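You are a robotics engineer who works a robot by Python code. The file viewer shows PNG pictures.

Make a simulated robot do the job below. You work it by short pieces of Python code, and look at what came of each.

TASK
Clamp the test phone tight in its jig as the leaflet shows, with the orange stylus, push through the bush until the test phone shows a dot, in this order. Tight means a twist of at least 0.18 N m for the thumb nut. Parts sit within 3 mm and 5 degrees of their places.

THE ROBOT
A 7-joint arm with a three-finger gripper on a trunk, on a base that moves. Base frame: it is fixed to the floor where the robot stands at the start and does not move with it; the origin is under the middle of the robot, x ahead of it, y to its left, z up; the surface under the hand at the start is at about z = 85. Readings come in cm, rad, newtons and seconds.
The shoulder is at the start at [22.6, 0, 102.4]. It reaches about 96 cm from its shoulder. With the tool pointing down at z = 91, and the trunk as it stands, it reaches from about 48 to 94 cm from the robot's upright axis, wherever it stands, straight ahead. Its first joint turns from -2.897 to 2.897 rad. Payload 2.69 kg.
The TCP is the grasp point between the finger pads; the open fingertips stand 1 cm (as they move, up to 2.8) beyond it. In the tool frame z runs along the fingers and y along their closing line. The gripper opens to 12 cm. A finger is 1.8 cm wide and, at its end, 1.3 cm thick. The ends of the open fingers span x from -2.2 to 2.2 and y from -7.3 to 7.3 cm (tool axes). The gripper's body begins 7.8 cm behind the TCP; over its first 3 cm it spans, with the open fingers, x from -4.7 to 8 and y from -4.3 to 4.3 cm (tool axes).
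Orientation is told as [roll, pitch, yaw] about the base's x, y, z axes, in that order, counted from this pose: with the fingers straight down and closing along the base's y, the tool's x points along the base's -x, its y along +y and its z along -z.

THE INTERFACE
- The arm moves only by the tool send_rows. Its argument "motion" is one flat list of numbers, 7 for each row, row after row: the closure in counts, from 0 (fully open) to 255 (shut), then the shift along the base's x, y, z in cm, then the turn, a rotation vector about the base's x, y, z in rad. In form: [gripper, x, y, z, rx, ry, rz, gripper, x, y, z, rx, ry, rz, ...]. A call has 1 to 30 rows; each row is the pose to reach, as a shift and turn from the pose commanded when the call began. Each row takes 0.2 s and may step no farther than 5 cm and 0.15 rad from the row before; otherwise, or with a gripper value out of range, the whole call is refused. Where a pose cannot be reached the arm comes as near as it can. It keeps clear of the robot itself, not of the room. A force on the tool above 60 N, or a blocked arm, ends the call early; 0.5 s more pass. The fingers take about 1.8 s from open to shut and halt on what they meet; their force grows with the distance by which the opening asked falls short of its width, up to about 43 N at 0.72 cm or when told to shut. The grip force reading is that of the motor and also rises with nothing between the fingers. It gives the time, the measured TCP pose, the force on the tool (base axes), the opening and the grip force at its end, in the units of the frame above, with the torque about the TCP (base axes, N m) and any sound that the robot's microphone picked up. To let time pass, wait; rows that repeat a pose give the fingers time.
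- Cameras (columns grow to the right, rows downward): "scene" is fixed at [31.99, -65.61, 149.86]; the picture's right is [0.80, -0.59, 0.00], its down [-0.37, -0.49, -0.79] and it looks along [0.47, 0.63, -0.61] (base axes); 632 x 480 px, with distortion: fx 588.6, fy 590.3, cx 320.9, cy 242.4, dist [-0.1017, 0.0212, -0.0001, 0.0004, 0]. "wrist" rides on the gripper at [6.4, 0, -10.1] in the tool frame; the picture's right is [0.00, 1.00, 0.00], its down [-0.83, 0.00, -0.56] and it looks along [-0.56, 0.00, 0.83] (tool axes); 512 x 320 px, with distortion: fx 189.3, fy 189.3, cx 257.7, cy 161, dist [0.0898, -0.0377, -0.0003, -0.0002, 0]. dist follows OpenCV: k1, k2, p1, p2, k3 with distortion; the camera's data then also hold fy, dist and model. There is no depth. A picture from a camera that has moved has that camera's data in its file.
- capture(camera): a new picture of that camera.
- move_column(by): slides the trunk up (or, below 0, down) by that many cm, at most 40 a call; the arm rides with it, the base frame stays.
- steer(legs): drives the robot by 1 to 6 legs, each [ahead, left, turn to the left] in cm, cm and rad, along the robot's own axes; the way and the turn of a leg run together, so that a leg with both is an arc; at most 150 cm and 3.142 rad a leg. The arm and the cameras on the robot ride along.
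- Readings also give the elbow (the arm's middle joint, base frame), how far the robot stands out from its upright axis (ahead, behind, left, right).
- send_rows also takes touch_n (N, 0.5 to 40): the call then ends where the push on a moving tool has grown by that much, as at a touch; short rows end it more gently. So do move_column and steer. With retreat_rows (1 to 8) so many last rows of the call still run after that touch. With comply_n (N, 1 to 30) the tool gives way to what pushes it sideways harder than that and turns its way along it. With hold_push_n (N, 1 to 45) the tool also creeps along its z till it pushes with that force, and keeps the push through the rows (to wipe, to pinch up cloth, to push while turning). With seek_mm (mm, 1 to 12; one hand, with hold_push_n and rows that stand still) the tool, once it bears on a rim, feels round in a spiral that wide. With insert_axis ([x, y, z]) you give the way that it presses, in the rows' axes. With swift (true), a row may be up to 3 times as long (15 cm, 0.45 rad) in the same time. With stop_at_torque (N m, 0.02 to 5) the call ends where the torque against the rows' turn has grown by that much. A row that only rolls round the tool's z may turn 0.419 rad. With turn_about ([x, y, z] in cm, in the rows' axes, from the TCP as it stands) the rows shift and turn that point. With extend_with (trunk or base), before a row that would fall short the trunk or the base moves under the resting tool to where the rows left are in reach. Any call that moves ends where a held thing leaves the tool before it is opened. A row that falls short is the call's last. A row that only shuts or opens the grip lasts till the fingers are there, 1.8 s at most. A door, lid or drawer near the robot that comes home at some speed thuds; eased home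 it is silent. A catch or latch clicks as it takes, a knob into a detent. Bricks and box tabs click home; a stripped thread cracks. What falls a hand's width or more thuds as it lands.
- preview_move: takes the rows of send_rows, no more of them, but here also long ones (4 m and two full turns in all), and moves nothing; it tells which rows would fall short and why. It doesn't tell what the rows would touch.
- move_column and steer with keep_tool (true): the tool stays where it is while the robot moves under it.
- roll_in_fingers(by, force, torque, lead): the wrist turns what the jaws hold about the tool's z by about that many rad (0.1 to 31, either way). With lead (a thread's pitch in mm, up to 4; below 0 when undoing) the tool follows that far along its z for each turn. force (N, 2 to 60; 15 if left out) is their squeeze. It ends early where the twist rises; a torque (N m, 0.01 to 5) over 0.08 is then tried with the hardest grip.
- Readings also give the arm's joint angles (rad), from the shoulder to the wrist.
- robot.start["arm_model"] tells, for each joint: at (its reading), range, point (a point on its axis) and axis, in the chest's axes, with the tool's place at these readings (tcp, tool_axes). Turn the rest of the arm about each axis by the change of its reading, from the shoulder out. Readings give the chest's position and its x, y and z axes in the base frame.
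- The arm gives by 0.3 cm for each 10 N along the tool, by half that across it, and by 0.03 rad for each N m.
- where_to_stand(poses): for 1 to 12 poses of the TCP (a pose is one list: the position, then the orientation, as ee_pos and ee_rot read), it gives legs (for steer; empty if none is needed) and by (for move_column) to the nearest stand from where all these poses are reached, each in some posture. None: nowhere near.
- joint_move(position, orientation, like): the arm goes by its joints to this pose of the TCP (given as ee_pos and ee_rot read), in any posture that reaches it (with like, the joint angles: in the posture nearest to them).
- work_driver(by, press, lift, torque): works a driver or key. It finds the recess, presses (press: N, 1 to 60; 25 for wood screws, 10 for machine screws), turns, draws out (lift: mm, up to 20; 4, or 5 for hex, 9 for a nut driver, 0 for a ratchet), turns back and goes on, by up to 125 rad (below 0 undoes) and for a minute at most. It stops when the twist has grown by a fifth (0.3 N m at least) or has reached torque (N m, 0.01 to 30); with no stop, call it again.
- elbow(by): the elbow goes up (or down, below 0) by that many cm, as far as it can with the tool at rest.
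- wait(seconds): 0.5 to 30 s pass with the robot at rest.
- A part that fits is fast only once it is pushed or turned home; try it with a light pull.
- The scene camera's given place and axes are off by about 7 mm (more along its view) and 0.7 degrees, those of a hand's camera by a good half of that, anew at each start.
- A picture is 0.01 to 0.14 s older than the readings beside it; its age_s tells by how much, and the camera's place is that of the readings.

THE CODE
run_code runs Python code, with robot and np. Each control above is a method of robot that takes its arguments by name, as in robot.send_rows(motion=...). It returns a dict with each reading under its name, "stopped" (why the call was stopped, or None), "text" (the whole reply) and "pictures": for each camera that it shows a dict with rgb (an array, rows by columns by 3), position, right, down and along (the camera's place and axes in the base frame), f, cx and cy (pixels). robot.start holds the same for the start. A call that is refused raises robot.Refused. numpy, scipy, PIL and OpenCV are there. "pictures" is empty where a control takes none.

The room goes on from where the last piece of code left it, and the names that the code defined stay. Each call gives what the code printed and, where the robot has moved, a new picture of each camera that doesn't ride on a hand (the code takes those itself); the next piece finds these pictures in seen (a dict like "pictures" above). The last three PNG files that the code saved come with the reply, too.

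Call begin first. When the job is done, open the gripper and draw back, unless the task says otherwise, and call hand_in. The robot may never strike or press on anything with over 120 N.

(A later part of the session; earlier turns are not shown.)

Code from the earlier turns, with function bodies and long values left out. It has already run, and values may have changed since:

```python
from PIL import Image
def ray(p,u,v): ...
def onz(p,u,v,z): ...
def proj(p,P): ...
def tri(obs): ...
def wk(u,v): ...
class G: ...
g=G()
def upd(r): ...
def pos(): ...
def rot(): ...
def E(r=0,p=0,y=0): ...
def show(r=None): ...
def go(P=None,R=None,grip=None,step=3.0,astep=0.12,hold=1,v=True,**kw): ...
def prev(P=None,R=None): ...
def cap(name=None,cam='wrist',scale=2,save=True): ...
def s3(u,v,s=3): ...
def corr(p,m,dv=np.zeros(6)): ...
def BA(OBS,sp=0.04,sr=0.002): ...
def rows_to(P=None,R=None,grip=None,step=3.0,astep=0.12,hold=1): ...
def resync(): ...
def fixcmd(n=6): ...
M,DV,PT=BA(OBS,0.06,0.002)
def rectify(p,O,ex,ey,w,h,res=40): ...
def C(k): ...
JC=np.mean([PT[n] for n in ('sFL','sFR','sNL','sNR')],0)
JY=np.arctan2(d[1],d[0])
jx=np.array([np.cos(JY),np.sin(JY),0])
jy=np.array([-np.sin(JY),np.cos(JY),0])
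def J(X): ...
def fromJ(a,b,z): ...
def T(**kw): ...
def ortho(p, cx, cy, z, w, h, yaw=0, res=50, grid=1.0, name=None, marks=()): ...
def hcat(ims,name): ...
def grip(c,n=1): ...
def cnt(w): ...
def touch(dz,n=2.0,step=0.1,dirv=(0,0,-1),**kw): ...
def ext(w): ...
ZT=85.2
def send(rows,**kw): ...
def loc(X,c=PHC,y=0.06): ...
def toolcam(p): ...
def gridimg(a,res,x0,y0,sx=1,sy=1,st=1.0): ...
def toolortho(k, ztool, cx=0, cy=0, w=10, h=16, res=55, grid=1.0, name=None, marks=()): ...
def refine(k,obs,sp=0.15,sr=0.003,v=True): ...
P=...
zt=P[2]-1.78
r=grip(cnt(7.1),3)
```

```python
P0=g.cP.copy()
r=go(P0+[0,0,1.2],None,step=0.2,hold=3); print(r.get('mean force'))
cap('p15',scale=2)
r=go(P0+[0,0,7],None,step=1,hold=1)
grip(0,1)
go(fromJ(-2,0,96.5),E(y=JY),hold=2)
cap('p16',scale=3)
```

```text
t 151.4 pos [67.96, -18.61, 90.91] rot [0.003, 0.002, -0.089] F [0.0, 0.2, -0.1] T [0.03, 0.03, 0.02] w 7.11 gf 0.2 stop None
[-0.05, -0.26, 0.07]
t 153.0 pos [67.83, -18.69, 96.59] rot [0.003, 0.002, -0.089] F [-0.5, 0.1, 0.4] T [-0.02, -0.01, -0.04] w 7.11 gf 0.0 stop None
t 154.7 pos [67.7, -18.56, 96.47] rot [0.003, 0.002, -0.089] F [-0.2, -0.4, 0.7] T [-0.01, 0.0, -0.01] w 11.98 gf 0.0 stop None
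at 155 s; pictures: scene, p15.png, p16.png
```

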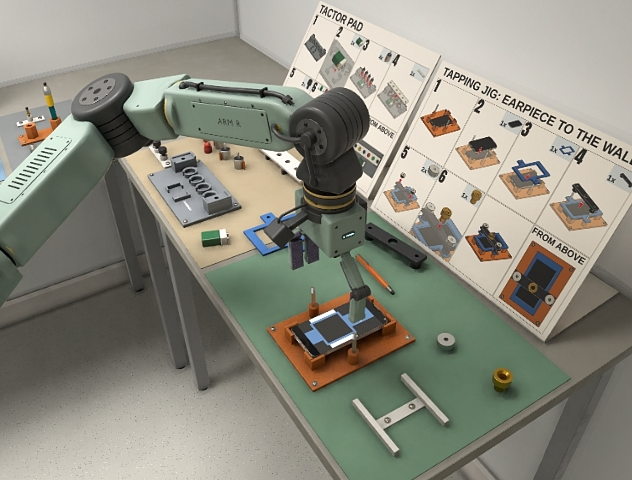

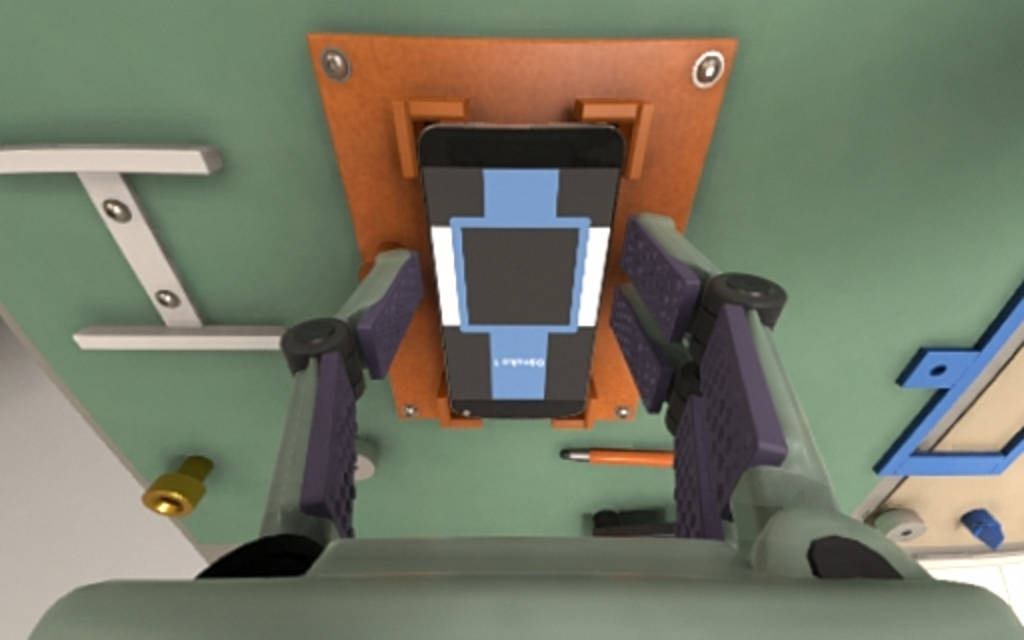

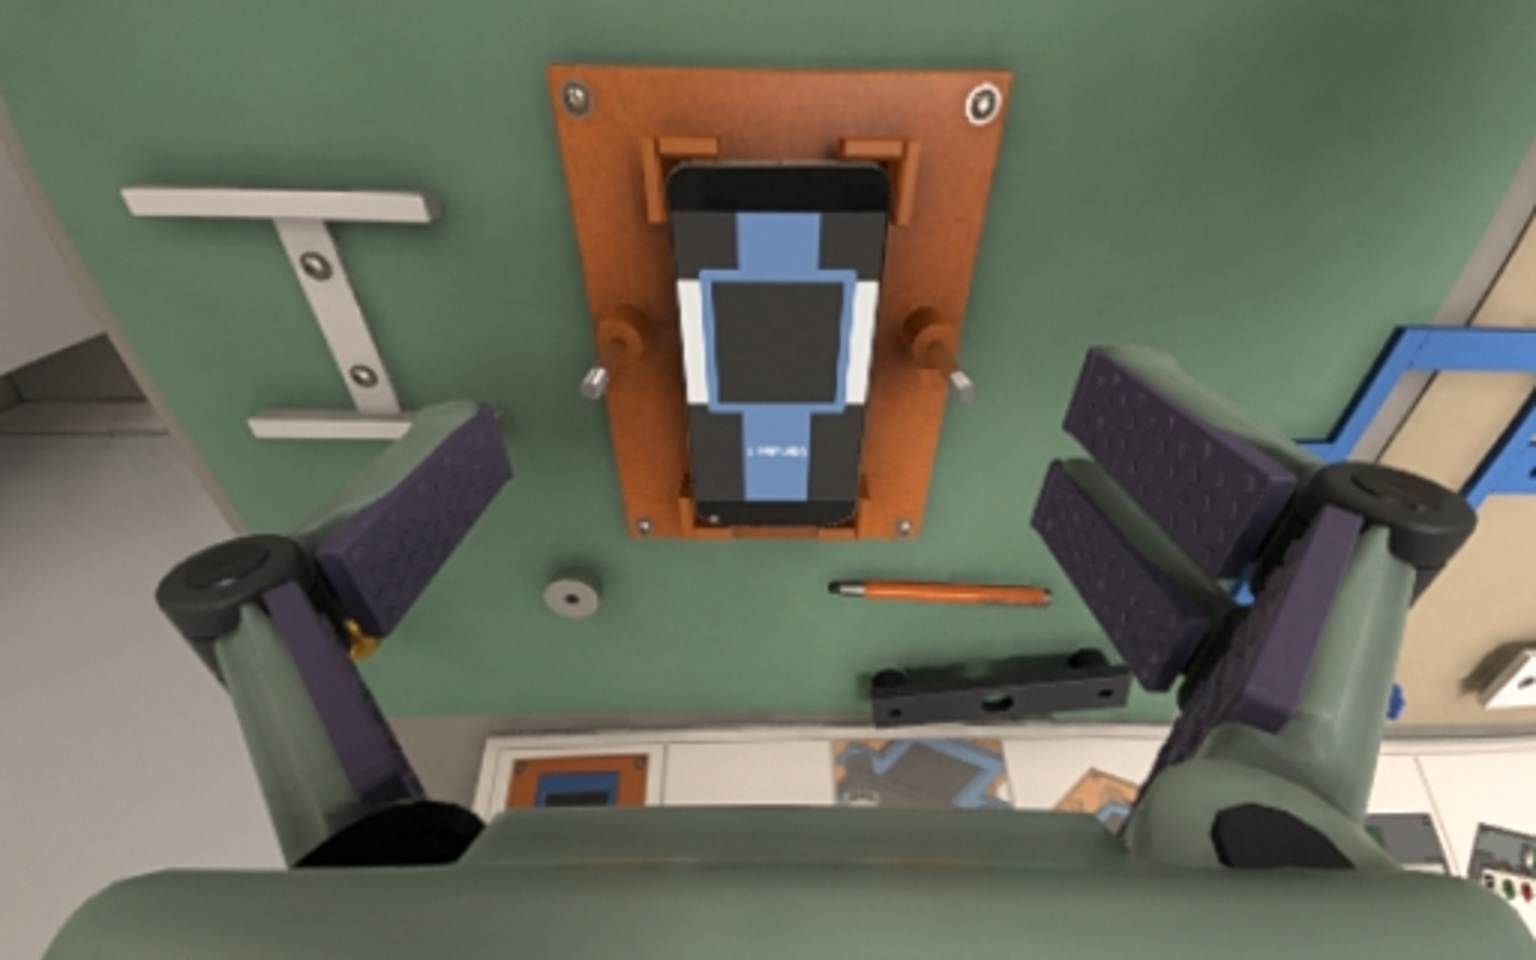

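```python
P,Rr=refine('p16',dict(sNR=(576,98),sNL=(983,104),sFR=(643,526),sFL=(905,526),h1=(315,265),h2=(363,375),cNR=(547,65),cNL=(1015,72),nut1=(572,599),b1=(895,712),b2=(1105,693)))
print(J(onz(C('p16'),*s3(713,283),87.78)),J(onz(C('p16'),*s3(844,284),87.78)),J(onz(C('p16'),*s3(719,402),87.78)),J(onz(C('p16'),*s3(835,403),87.78)))
go([77,7.5,96],E(y=-0.099),hold=2); cap('f1',scale=3)
FC=(PT['f1']+PT['f2'])/2
hcat([ortho(C(k),FC[0],FC[1],85.65,14,18,-0.099,res=45) for k in ('f1','p2')],'o1.png')
for n,o in dict(fh1=dict(p2=(920,350),p3=(684,571),k2=(643,380),a2=(990,394),a4=(1329,191),p14=(1441,584)),
  fcN=dict(p2=(768,288),p3=(801,594),k2=(785,402),a2=(1098,218)),fcF=dict(p2=(1165,345),p3=(517,591),k2=(436,386),a2=(964,569))).items():
    X,e=T(**o); print(n,X,e)
```

```text
p16 rms 0.18494853230714697 dv [-0.015 -0.027 -0.033 -0.001 -0.001  0.001] TCP [ 67.819 -18.646  96.517] inJ [-1.899 -0.103 96.517] rot [ 0.003  0.002 -0.087] yaw-JY 0.0052 | cmd [ 67.728 -18.535  96.5  ] diff [ 0.091 -0.112  0.017]
[-3.343 -2.106 87.78 ] [-3.352  2.115 87.78 ] [ 0.834 -2.107 87.78 ] [ 0.839  2.138 87.78 ]
t 157.2 pos [76.74, 7.39, 95.75] rot [-0.004, 0.003, -0.099] F [-0.4, 0.5, -0.1] T [0.01, 0.01, 0.0] w 11.98 gf 0.0 stop None
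fh1 [76.537  2.012 85.735] [0.093, 0.149, 0.103, 0.059, 0.094, 0.123]
fcN [70.743  3.924 85.698] [0.054, 0.044, 0.085, 0.092]
fcF [85.317  2.678 85.65 ] [0.242, 0.163, 0.048, 0.149]
at 157 s; pictures: scene, f1.png, o1.png
```

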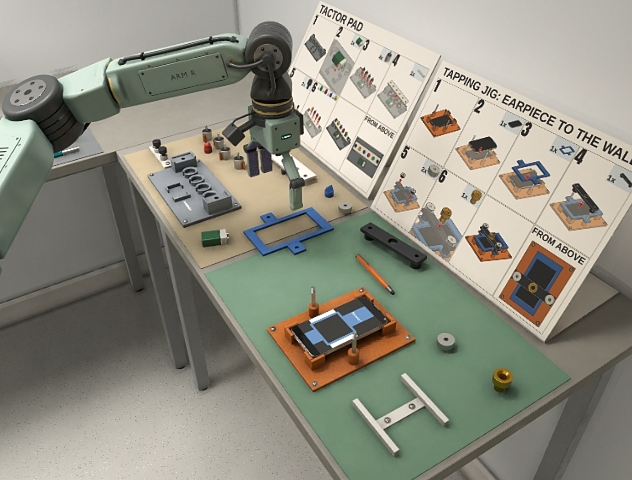

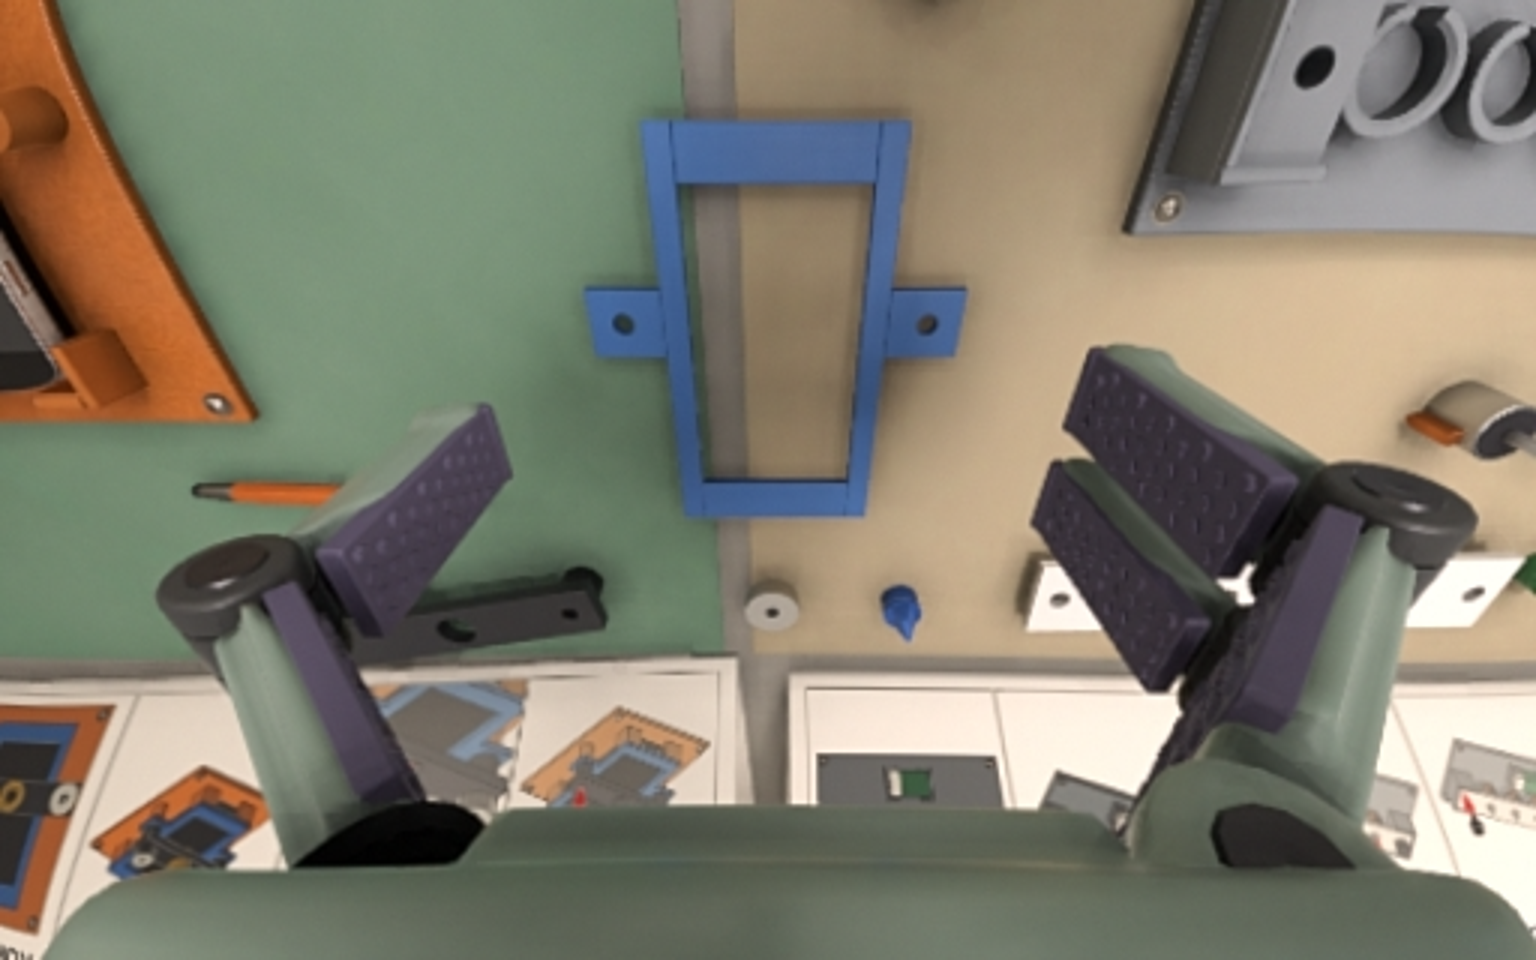

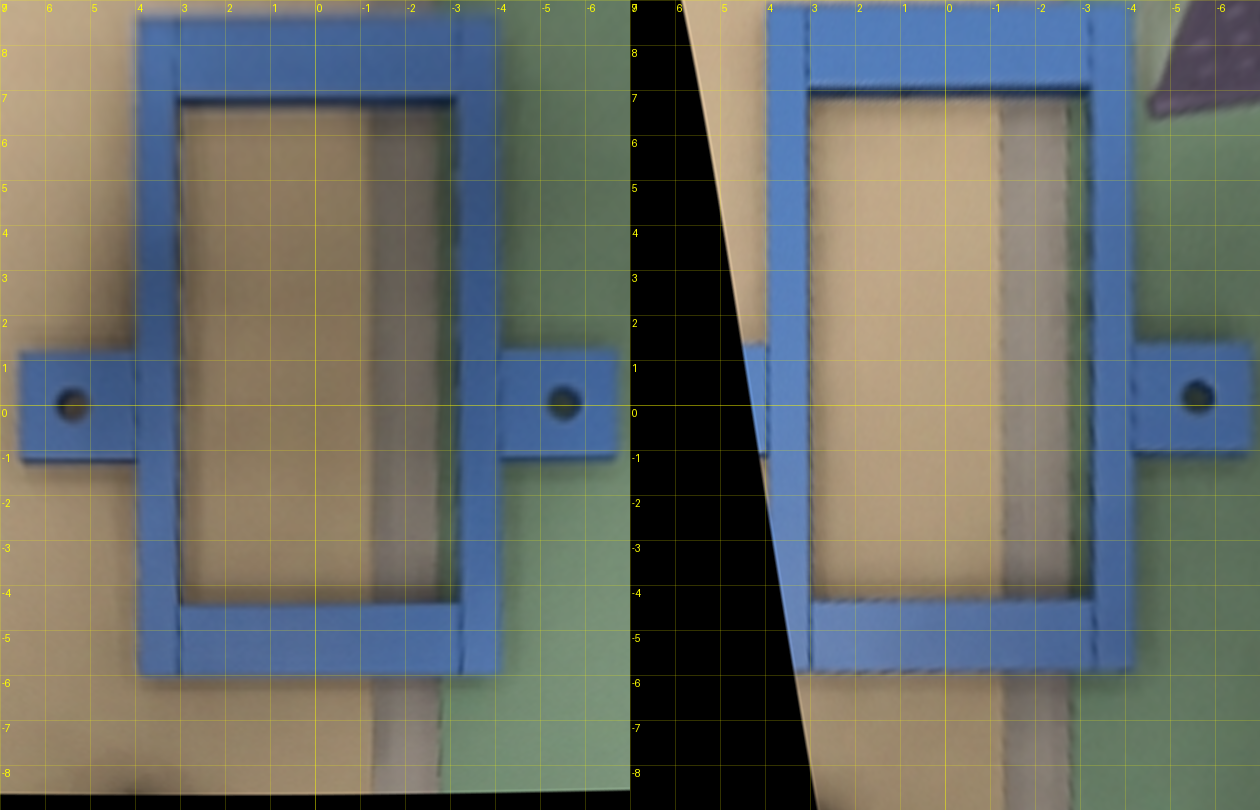

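```python
FY=-0.097; fx=np.array([np.cos(FY),np.sin(FY),0]); fy=np.array([-np.sin(FY),np.cos(FY),0])
gp=FC+3.8*fx-0.05*fy
grip(cnt(9.0),2)
go([gp[0],gp[1],89.0],E(y=FY),step=2,hold=2)
r=touch(2.0,2.5,0.07)
zt=g.cP[2]; print('expected',ZT+ext(9.0))
p=cap('f2',scale=3)
toolortho('f2',zt-85.68,cx=-2,w=15,h=14,name='o1.png')
```

```text
t 159.5 pos [80.68, 7.02, 88.59] rot [0.002, 0.002, -0.097] F [-0.2, 0.7, -0.1] T [-0.02, -0.02, 0.0] w 9.01 gf 0.1 stop None
t 165.2 pos [80.81, 7.11, 87.33] rot [0.0, 0.0, -0.097] F [0.5, 0.7, 0.1] T [-0.02, 0.0, -0.03] w 9.01 gf 0.5 stop stopped in row 26: the force on the tool changed by as much as was asked; the commanded pose now lies on the row's line, as far along as the tool got
expected 87.34653346367584
at 165 s; pictures: scene, f2.png, o1.png
```

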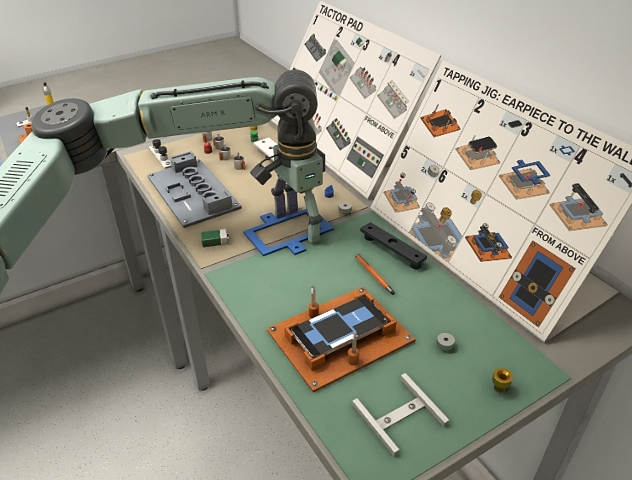

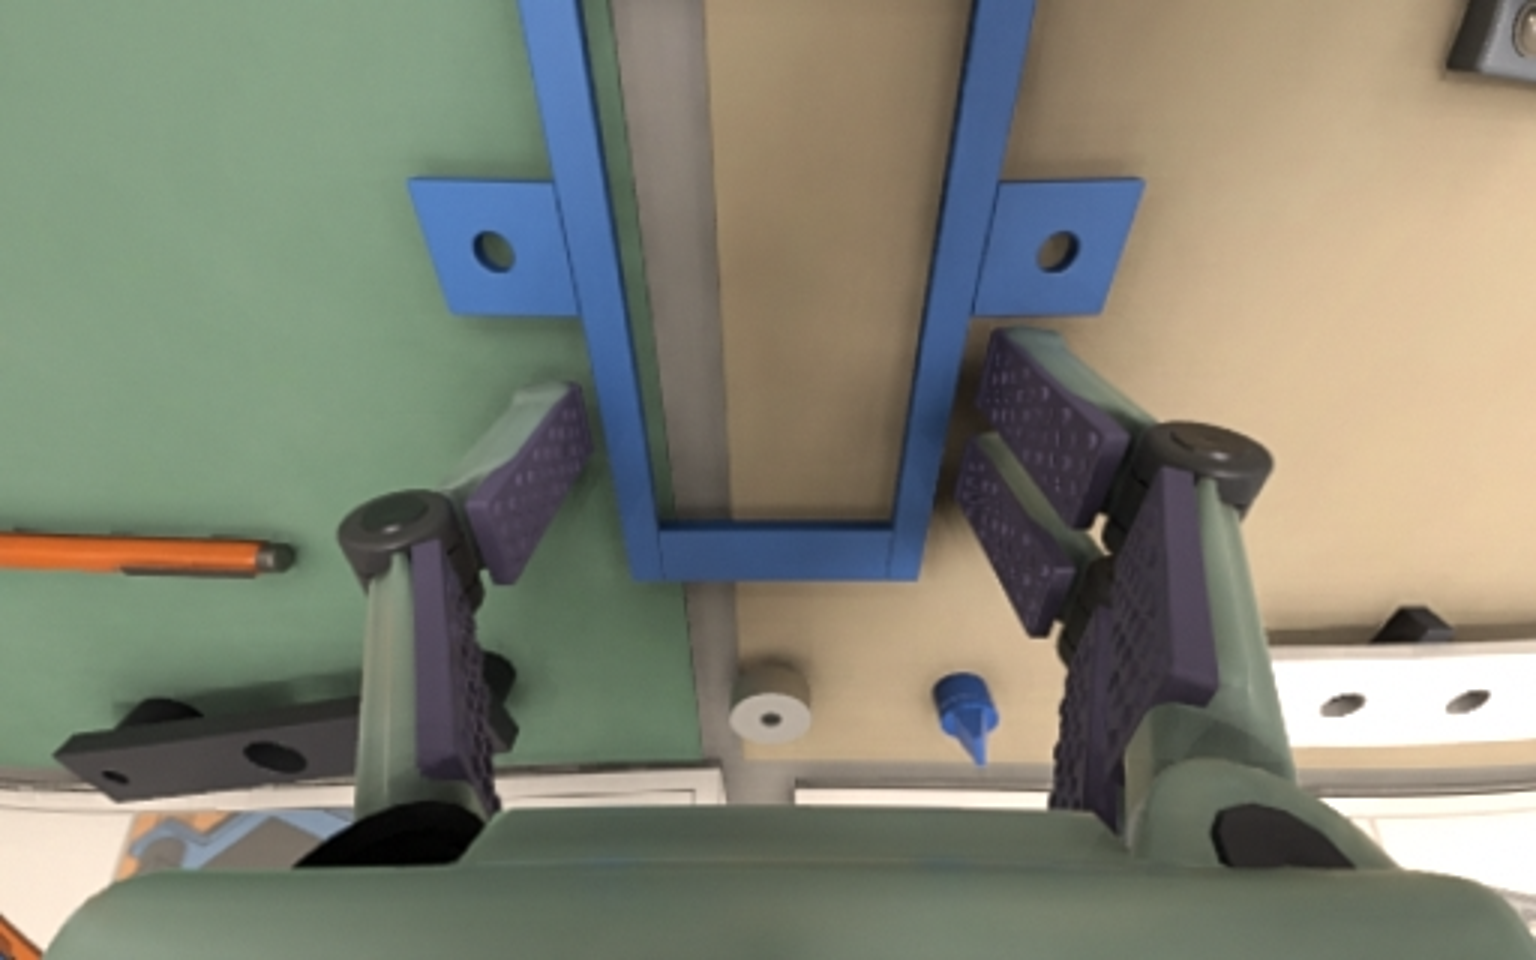

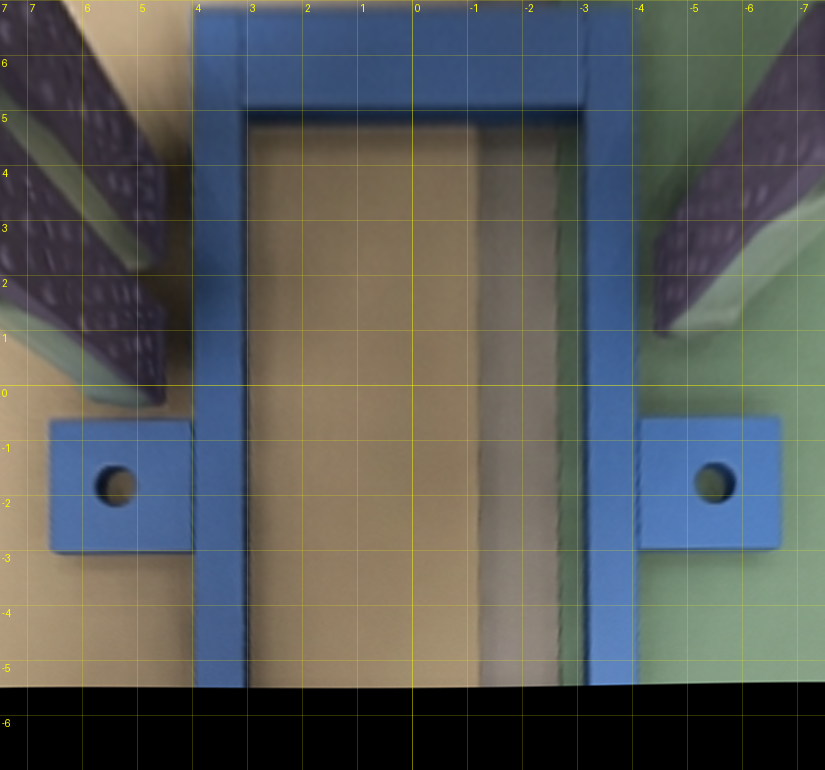

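```python
go(g.cP+[0,0,ext(8.0)-ext(9.0)+0.03],None,hold=1)
for w in (8.4,7.5):
    r=grip(cnt(w),3); show(r)
cap('f3',save=False); zg=g.cP[2]
r=go(g.cP+[0,0,0.8],None,step=0.2,hold=3); print(r.get('mean force'))
cap('f4',scale=3)
hcat([toolortho(k,zg-85.68,cx=-2,w=15,h=14) for k in ('f3','f4')],'o1.png')
```

```text
t 165.7 pos [80.89, 7.07, 87.6] rot [0.002, 0.0, -0.097] F [0.9, 1.0, -1.0] T [-0.05, 0.0, -0.02] w 9.01 gf 0.0 stop None
t 166.7 pos [80.89, 7.07, 87.6] rot [0.002, 0.0, -0.097] F [0.0, 1.0, 1.1] T [0.01, 0.0, 0.0] w 8.4 gf 0.0 stop None
t 167.9 pos [80.88, 7.06, 87.64] rot [0.0, 0.0, -0.097] F [0.2, 0.4, -0.5] T [-0.01, 0.0, 0.04] w 8.05 gf 25.1 stop None
t 169.4 pos [80.8, 7.11, 88.47] rot [0.002, 0.0, -0.097] F [0.1, 2.0, -0.3] T [-0.01, -0.03, 0.01] w 8.05 gf 24.8 stop None
[-0.1, 0.27, -0.43]
at 169 s; pictures: scene, f4.png, o1.png
```

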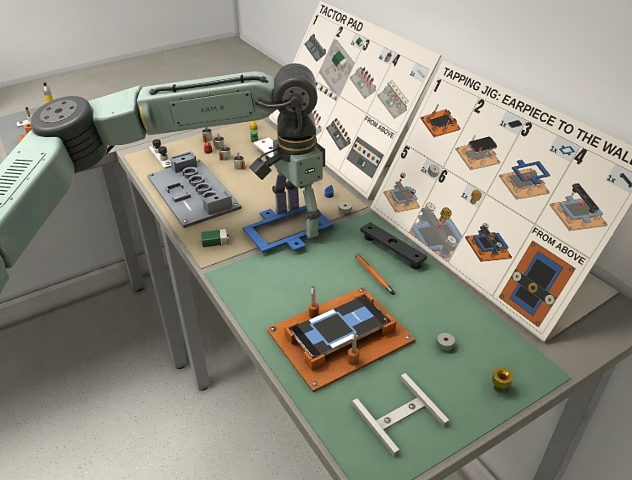

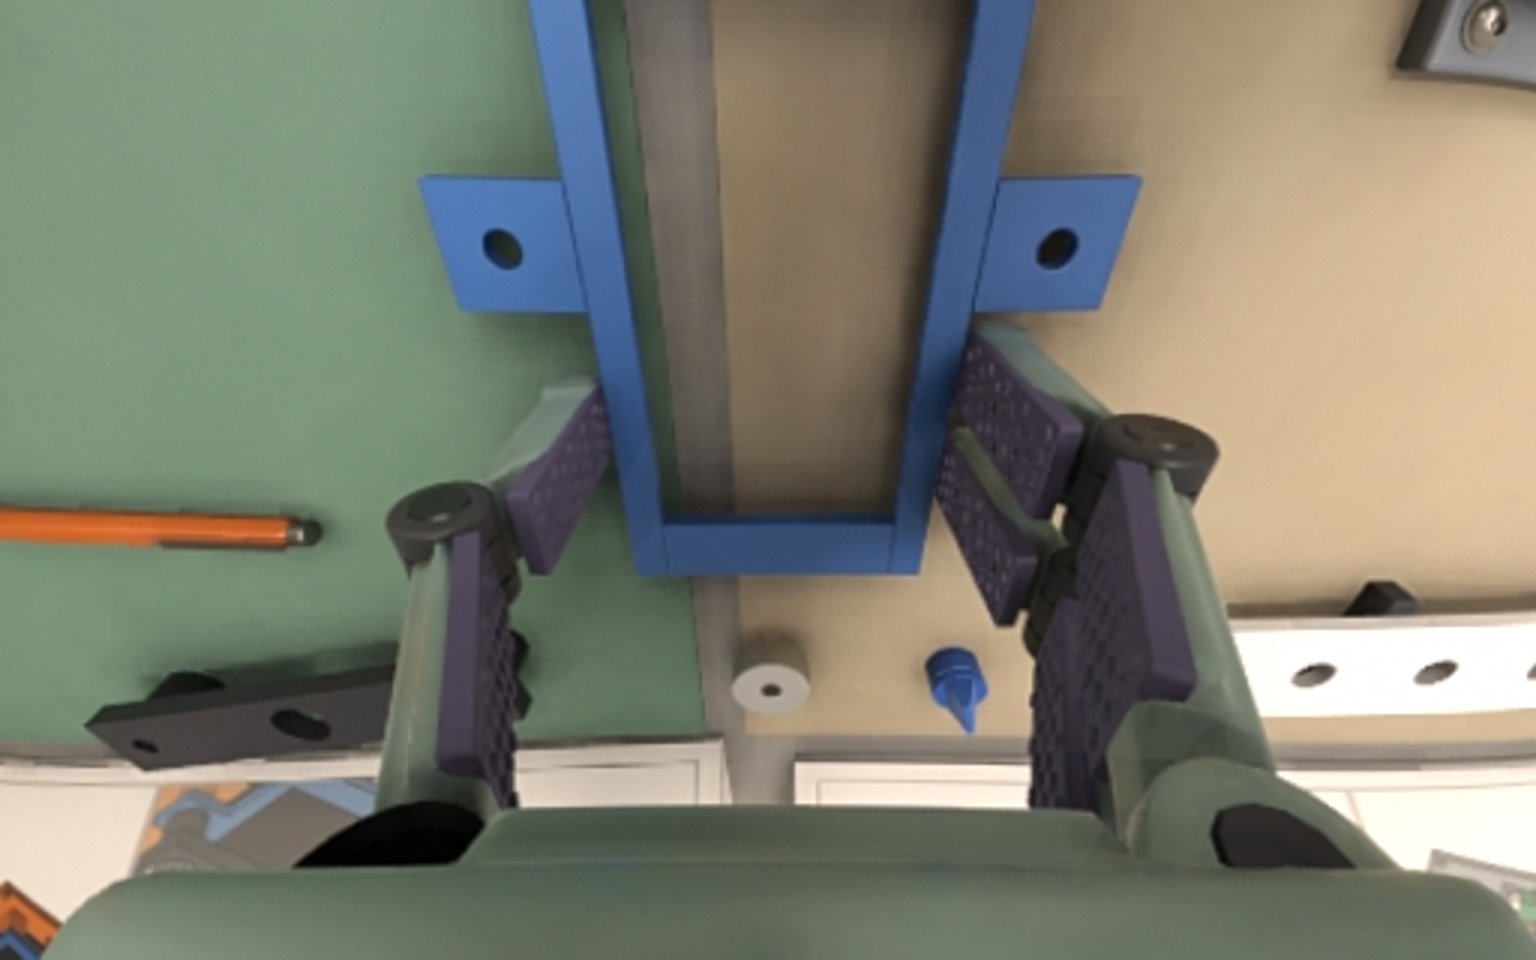

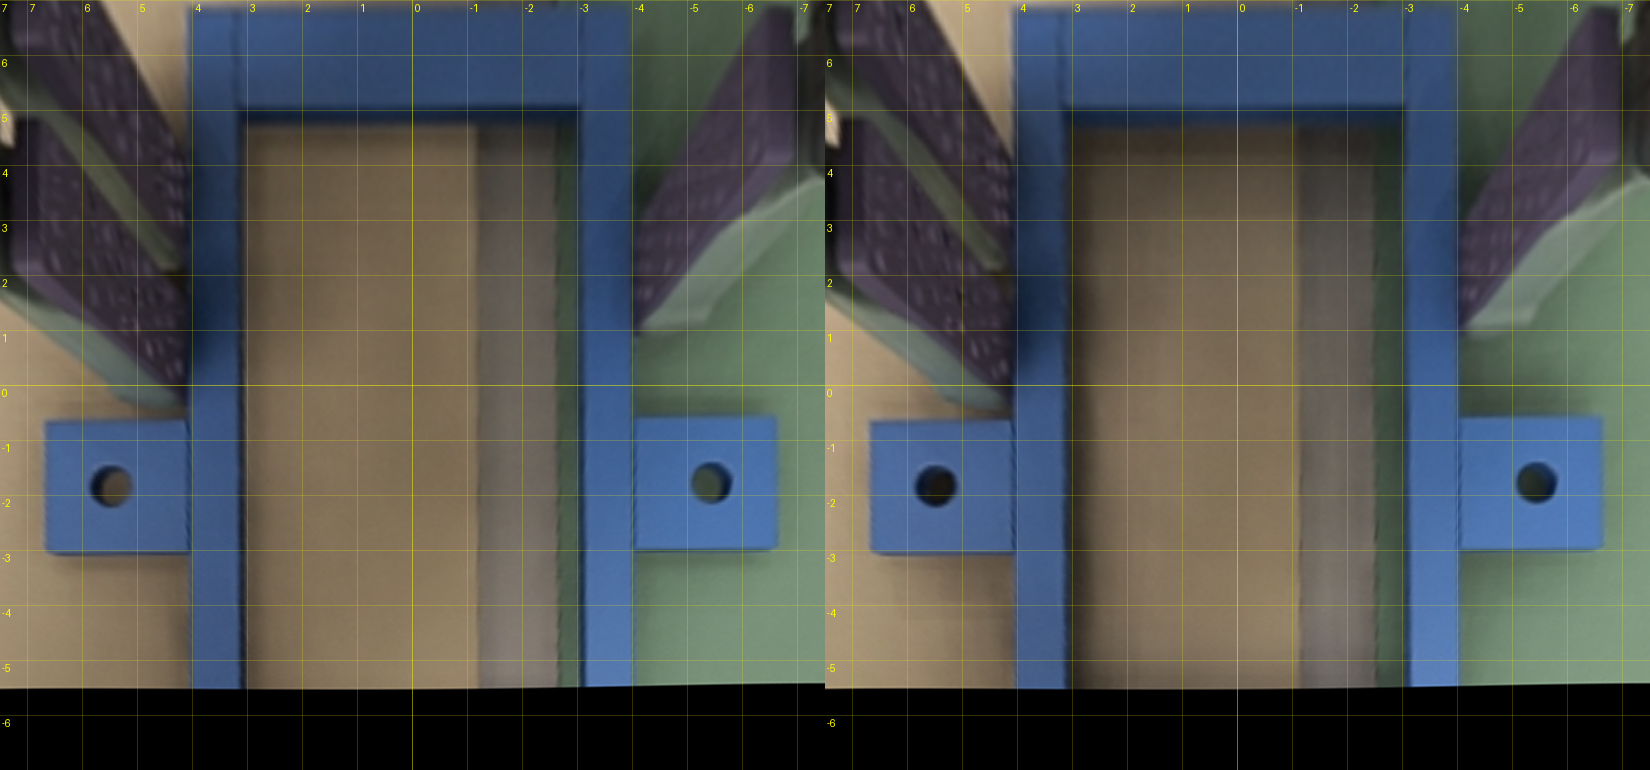

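```python
go([g.cP[0],g.cP[1],96.0],None,step=1.5,hold=0)
FYAW=JY-0.0064
tp=fromJ(-1.27+3.83,-0.015-0.025,96.0)
go(tp,E(y=FYAW),step=1.5,hold=1)
tp[2]=94.7
go(tp,E(y=FYAW),step=0.5,hold=2)
cap('f5',scale=3)
```

```text
t 171.0 pos [80.8, 7.1, 96.18] rot [0.0, 0.0, -0.097] F [-0.7, 0.3, -0.5] T [0.01, 0.02, 0.04] w 8.05 gf 24.7 stop None
t 175.4 pos [72.46, -18.86, 96.03] rot [0.0, 0.0, -0.097] F [1.1, -0.1, -0.9] T [-0.04, 0.01, 0.0] w 8.05 gf 25.0 stop None
t 176.4 pos [72.27, -18.83, 94.68] rot [0.002, 0.0, -0.097] F [0.2, 0.9, -0.5] T [0.02, -0.02, 0.03] w 8.05 gf 24.2 stop None
at 176 s; pictures: scene, f5.png
```

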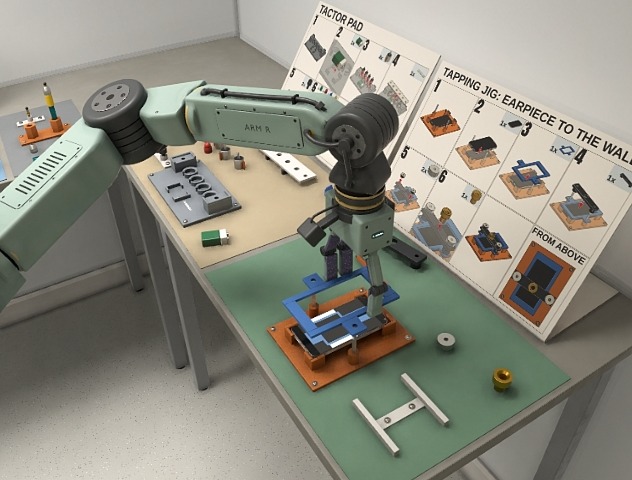

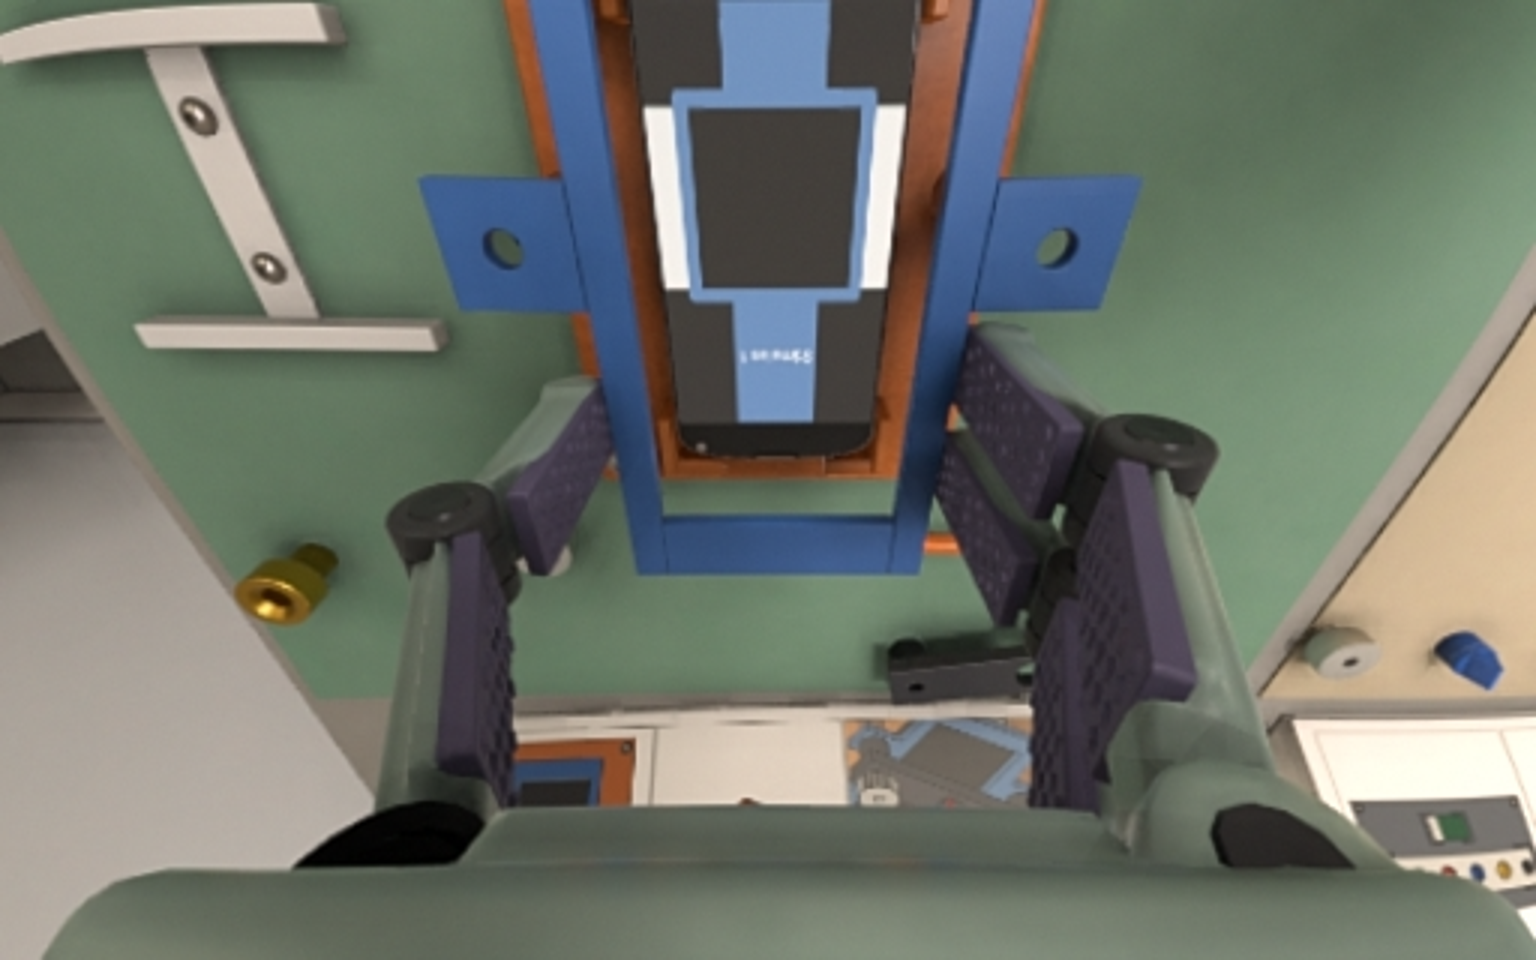

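```python
q=C('p16')
for n,uv in dict(qNR=(713,283),qNL=(844,284),qFR=(719,402),qFL=(835,403),wNR=(678,280),wNL=(879,282),wFR=(687,402),wFL=(865,403),uFR=(745,500),uFL=(807,500),uNR=(738,213),uNL=(820,214)).items():
    PT[n]=onz(q,*s3(*uv),87.78); print(n,J(PT[n]))
P,Rr=refine('f5',dict(h1=(197,116),h2=(268,268),qNR=(689,108),qNL=(861,108),qFR=(703,288),qFL=(849,288),wNR=(644,106),wNL=(905,105),wFR=(665,289),wFL=(887,289),uFR=(739,422),uFL=(813,422),b1=(916,687),nut2=(1351,662)))
q=C('f5')
for z in (P[2]-1.9,P[2]-2.0): print(J(onz(q,*s3(503,248),z)),J(onz(q,*s3(1057,248),z)))
```

```text
qNR [-3.343 -2.106 87.78 ]
qNL [-3.352  2.115 87.78 ]
qFR [ 0.834 -2.107 87.78 ]
qFL [ 0.839  2.138 87.78 ]
wNR [-3.416 -3.22  87.78 ]
wNL [-3.416  3.234 87.78 ]
wFR [ 0.848 -3.272 87.78 ]
wFL [ 0.834  3.235 87.78 ]
uFR [ 5.223 -1.236 87.78 ]
uFL [ 5.205  1.304 87.78 ]
uNR [-5.361 -1.247 87.78 ]
uNL [-5.359  1.219 87.78 ]
f5 rms 0.32828924705758383 dv [ 0.021  0.073 -0.076 -0.002  0.001 -0.001] TCP [ 72.355 -18.941  94.626] inJ [ 2.644  0.023 94.626] rot [-0.001 -0.    -0.1  ] yaw-JY -0.0077 | cmd [ 72.265 -18.996  94.7  ] diff [ 0.09   0.055 -0.074]
[-1.203 -5.366 92.726] [-1.178  5.522 92.726]
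[-1.182 -5.41  92.626] [-1.157  5.569 92.626]
at 176 s; pictures: none, as the robot has not moved
```

```python
go(g.cP-0.075*jx-0.075*jy,E(y=FYAW+0.001),hold=1)
r=touch(1.7,2.5,0.07)
cap('f6',scale=3)
```

```text
t 176.9 pos [72.31, -18.96, 94.73] rot [0.002, 0.0, -0.097] F [-0.2, 0.0, -0.7] T [0.0, -0.05, 0.01] w 8.05 gf 24.9 stop None
t 180.7 pos [72.12, -19.03, 93.83] rot [0.002, 0.0, -0.098] F [0.8, 0.8, -0.5] T [0.08, -0.03, -0.05] w 8.05 gf 24.2 stop stopped in row 16: the force on the tool changed by as much as was asked; the commanded pose now lies on the row's line, as far along as the tool got
at 181 s; pictures: scene, f6.png
```

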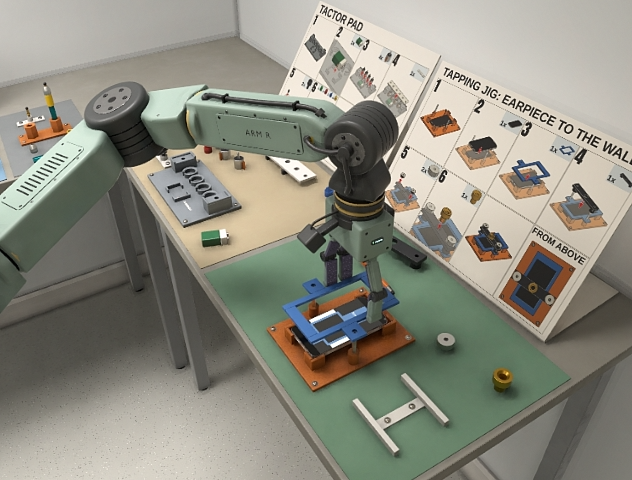

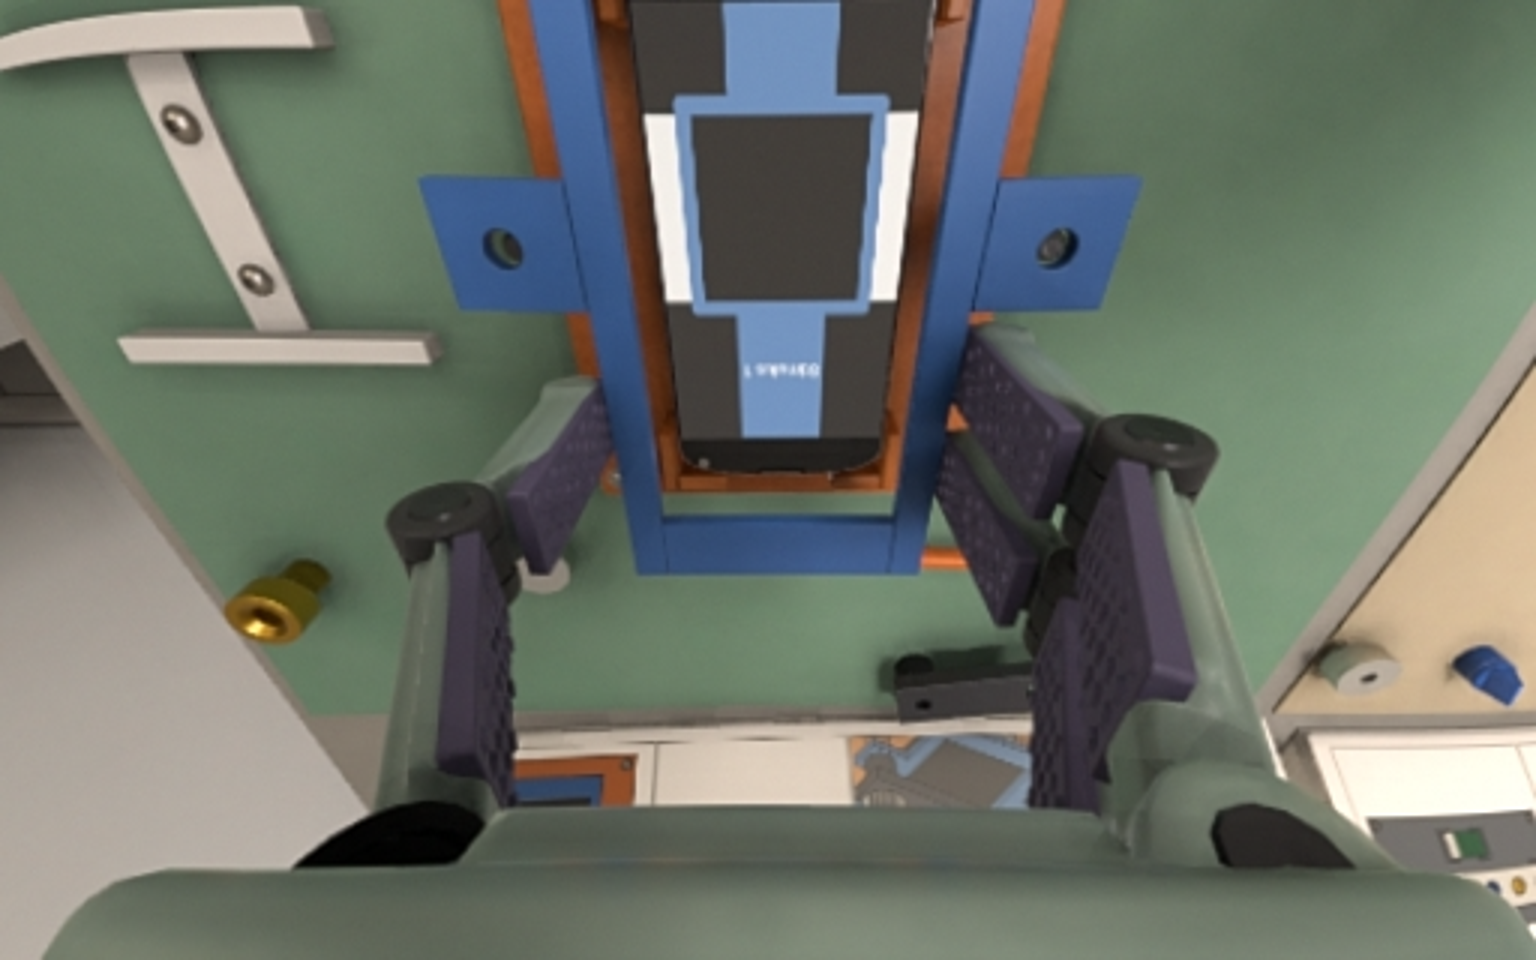

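```python
P,Rr=refine('f6',dict(h1=(181,124),h2=(255,279),qNR=(692,115),qNL=(872,115),qFR=(705,301),qFL=(856,300),wNR=(644,114),wNL=(917,112),wFR=(666,301),wFL=(897,300),uFR=(742,437),uFL=(820,437),b1=(923,705),nut2=(1369,678)))
q=C('f6')
for z in (P[2]-1.9,): print(J(onz(q,*s3(503,248),z)),J(onz(q,*s3(1057,248),z)))
im=Image.fromarray(g.pics['f6']['rgb'])
hcat([im.crop((150,65,186,101)).resize((720,720),Image.BICUBIC),im.crop((334,65,370,101)).resize((720,720),Image.BICUBIC)],'o1.png')
```

```text
f6 rms 0.306765653222489 dv [ 0.171 -0.05  -0.051 -0.004  0.    -0.   ] TCP [ 72.24  -19.082  93.804] inJ [ 2.543 -0.128 93.804] rot [-0.001  0.002 -0.101] yaw-JY -0.0086 | cmd [ 72.184 -19.064  93.83 ] diff [ 0.056 -0.019 -0.026]
[-1.313 -5.516 91.904] [-1.276  5.382 91.904]
at 181 s; pictures: o1.png
```

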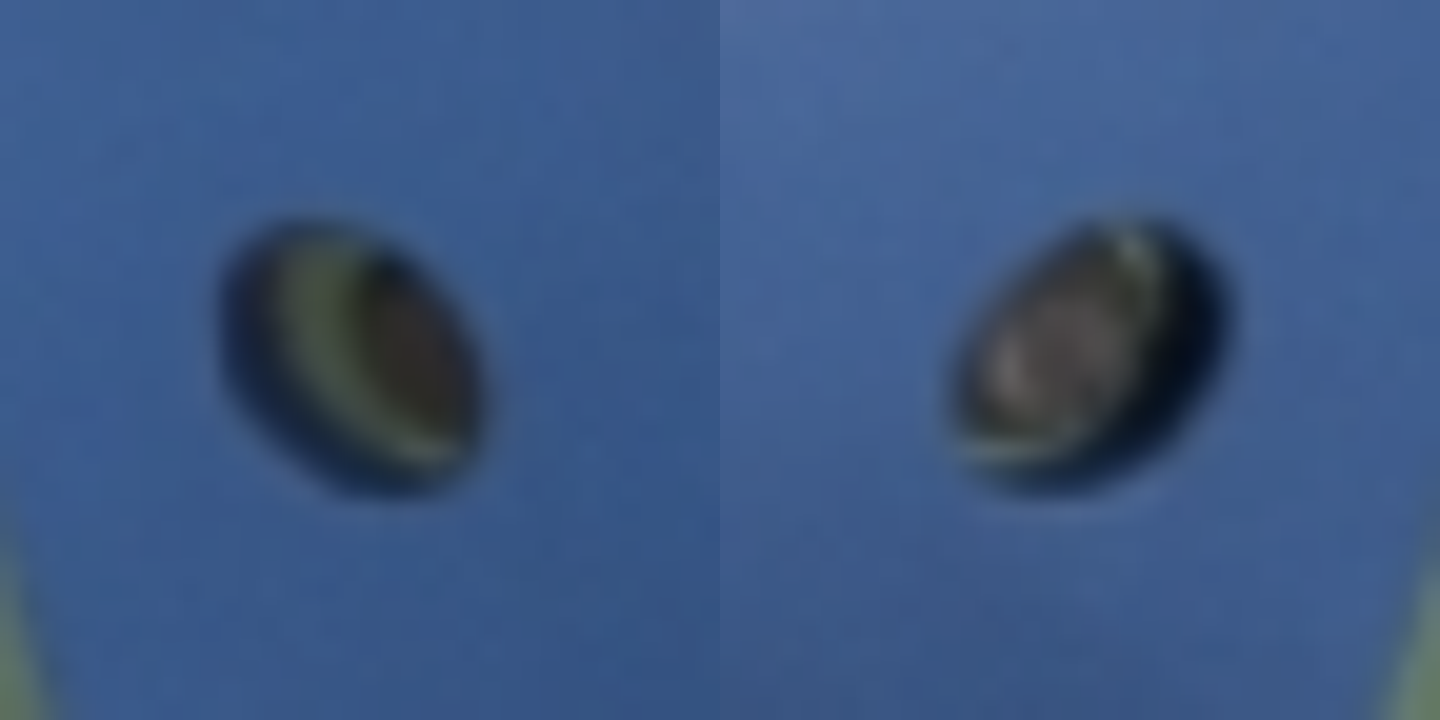

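```python
go(g.cP+[0,0,0.3],None,hold=0,v=False)
go(g.cP+0.10*jy,None,hold=1)
r=touch(1.3,2.5,0.06)
cap('f7',scale=3)
im=Image.fromarray(g.pics['f7']['rgb'])
hcat([im.crop((150,65,186,101)).resize((540,540),Image.BICUBIC),im.crop((334,65,370,101)).resize((540,540),Image.BICUBIC)],'o1.png')
```

```text
t 181.8 pos [72.28, -19.02, 94.13] rot [0.0, 0.0, -0.097] F [0.9, 0.0, -0.6] T [0.05, -0.04, -0.02] w 8.05 gf 24.5 stop None
t 186.4 pos [72.34, -18.98, 92.88] rot [0.002, 0.0, -0.097] F [0.2, 0.1, -0.7] T [0.03, -0.04, 0.0] w 8.05 gf 24.8 stop None
at 186 s; pictures: scene, f7.png, o1.png
```

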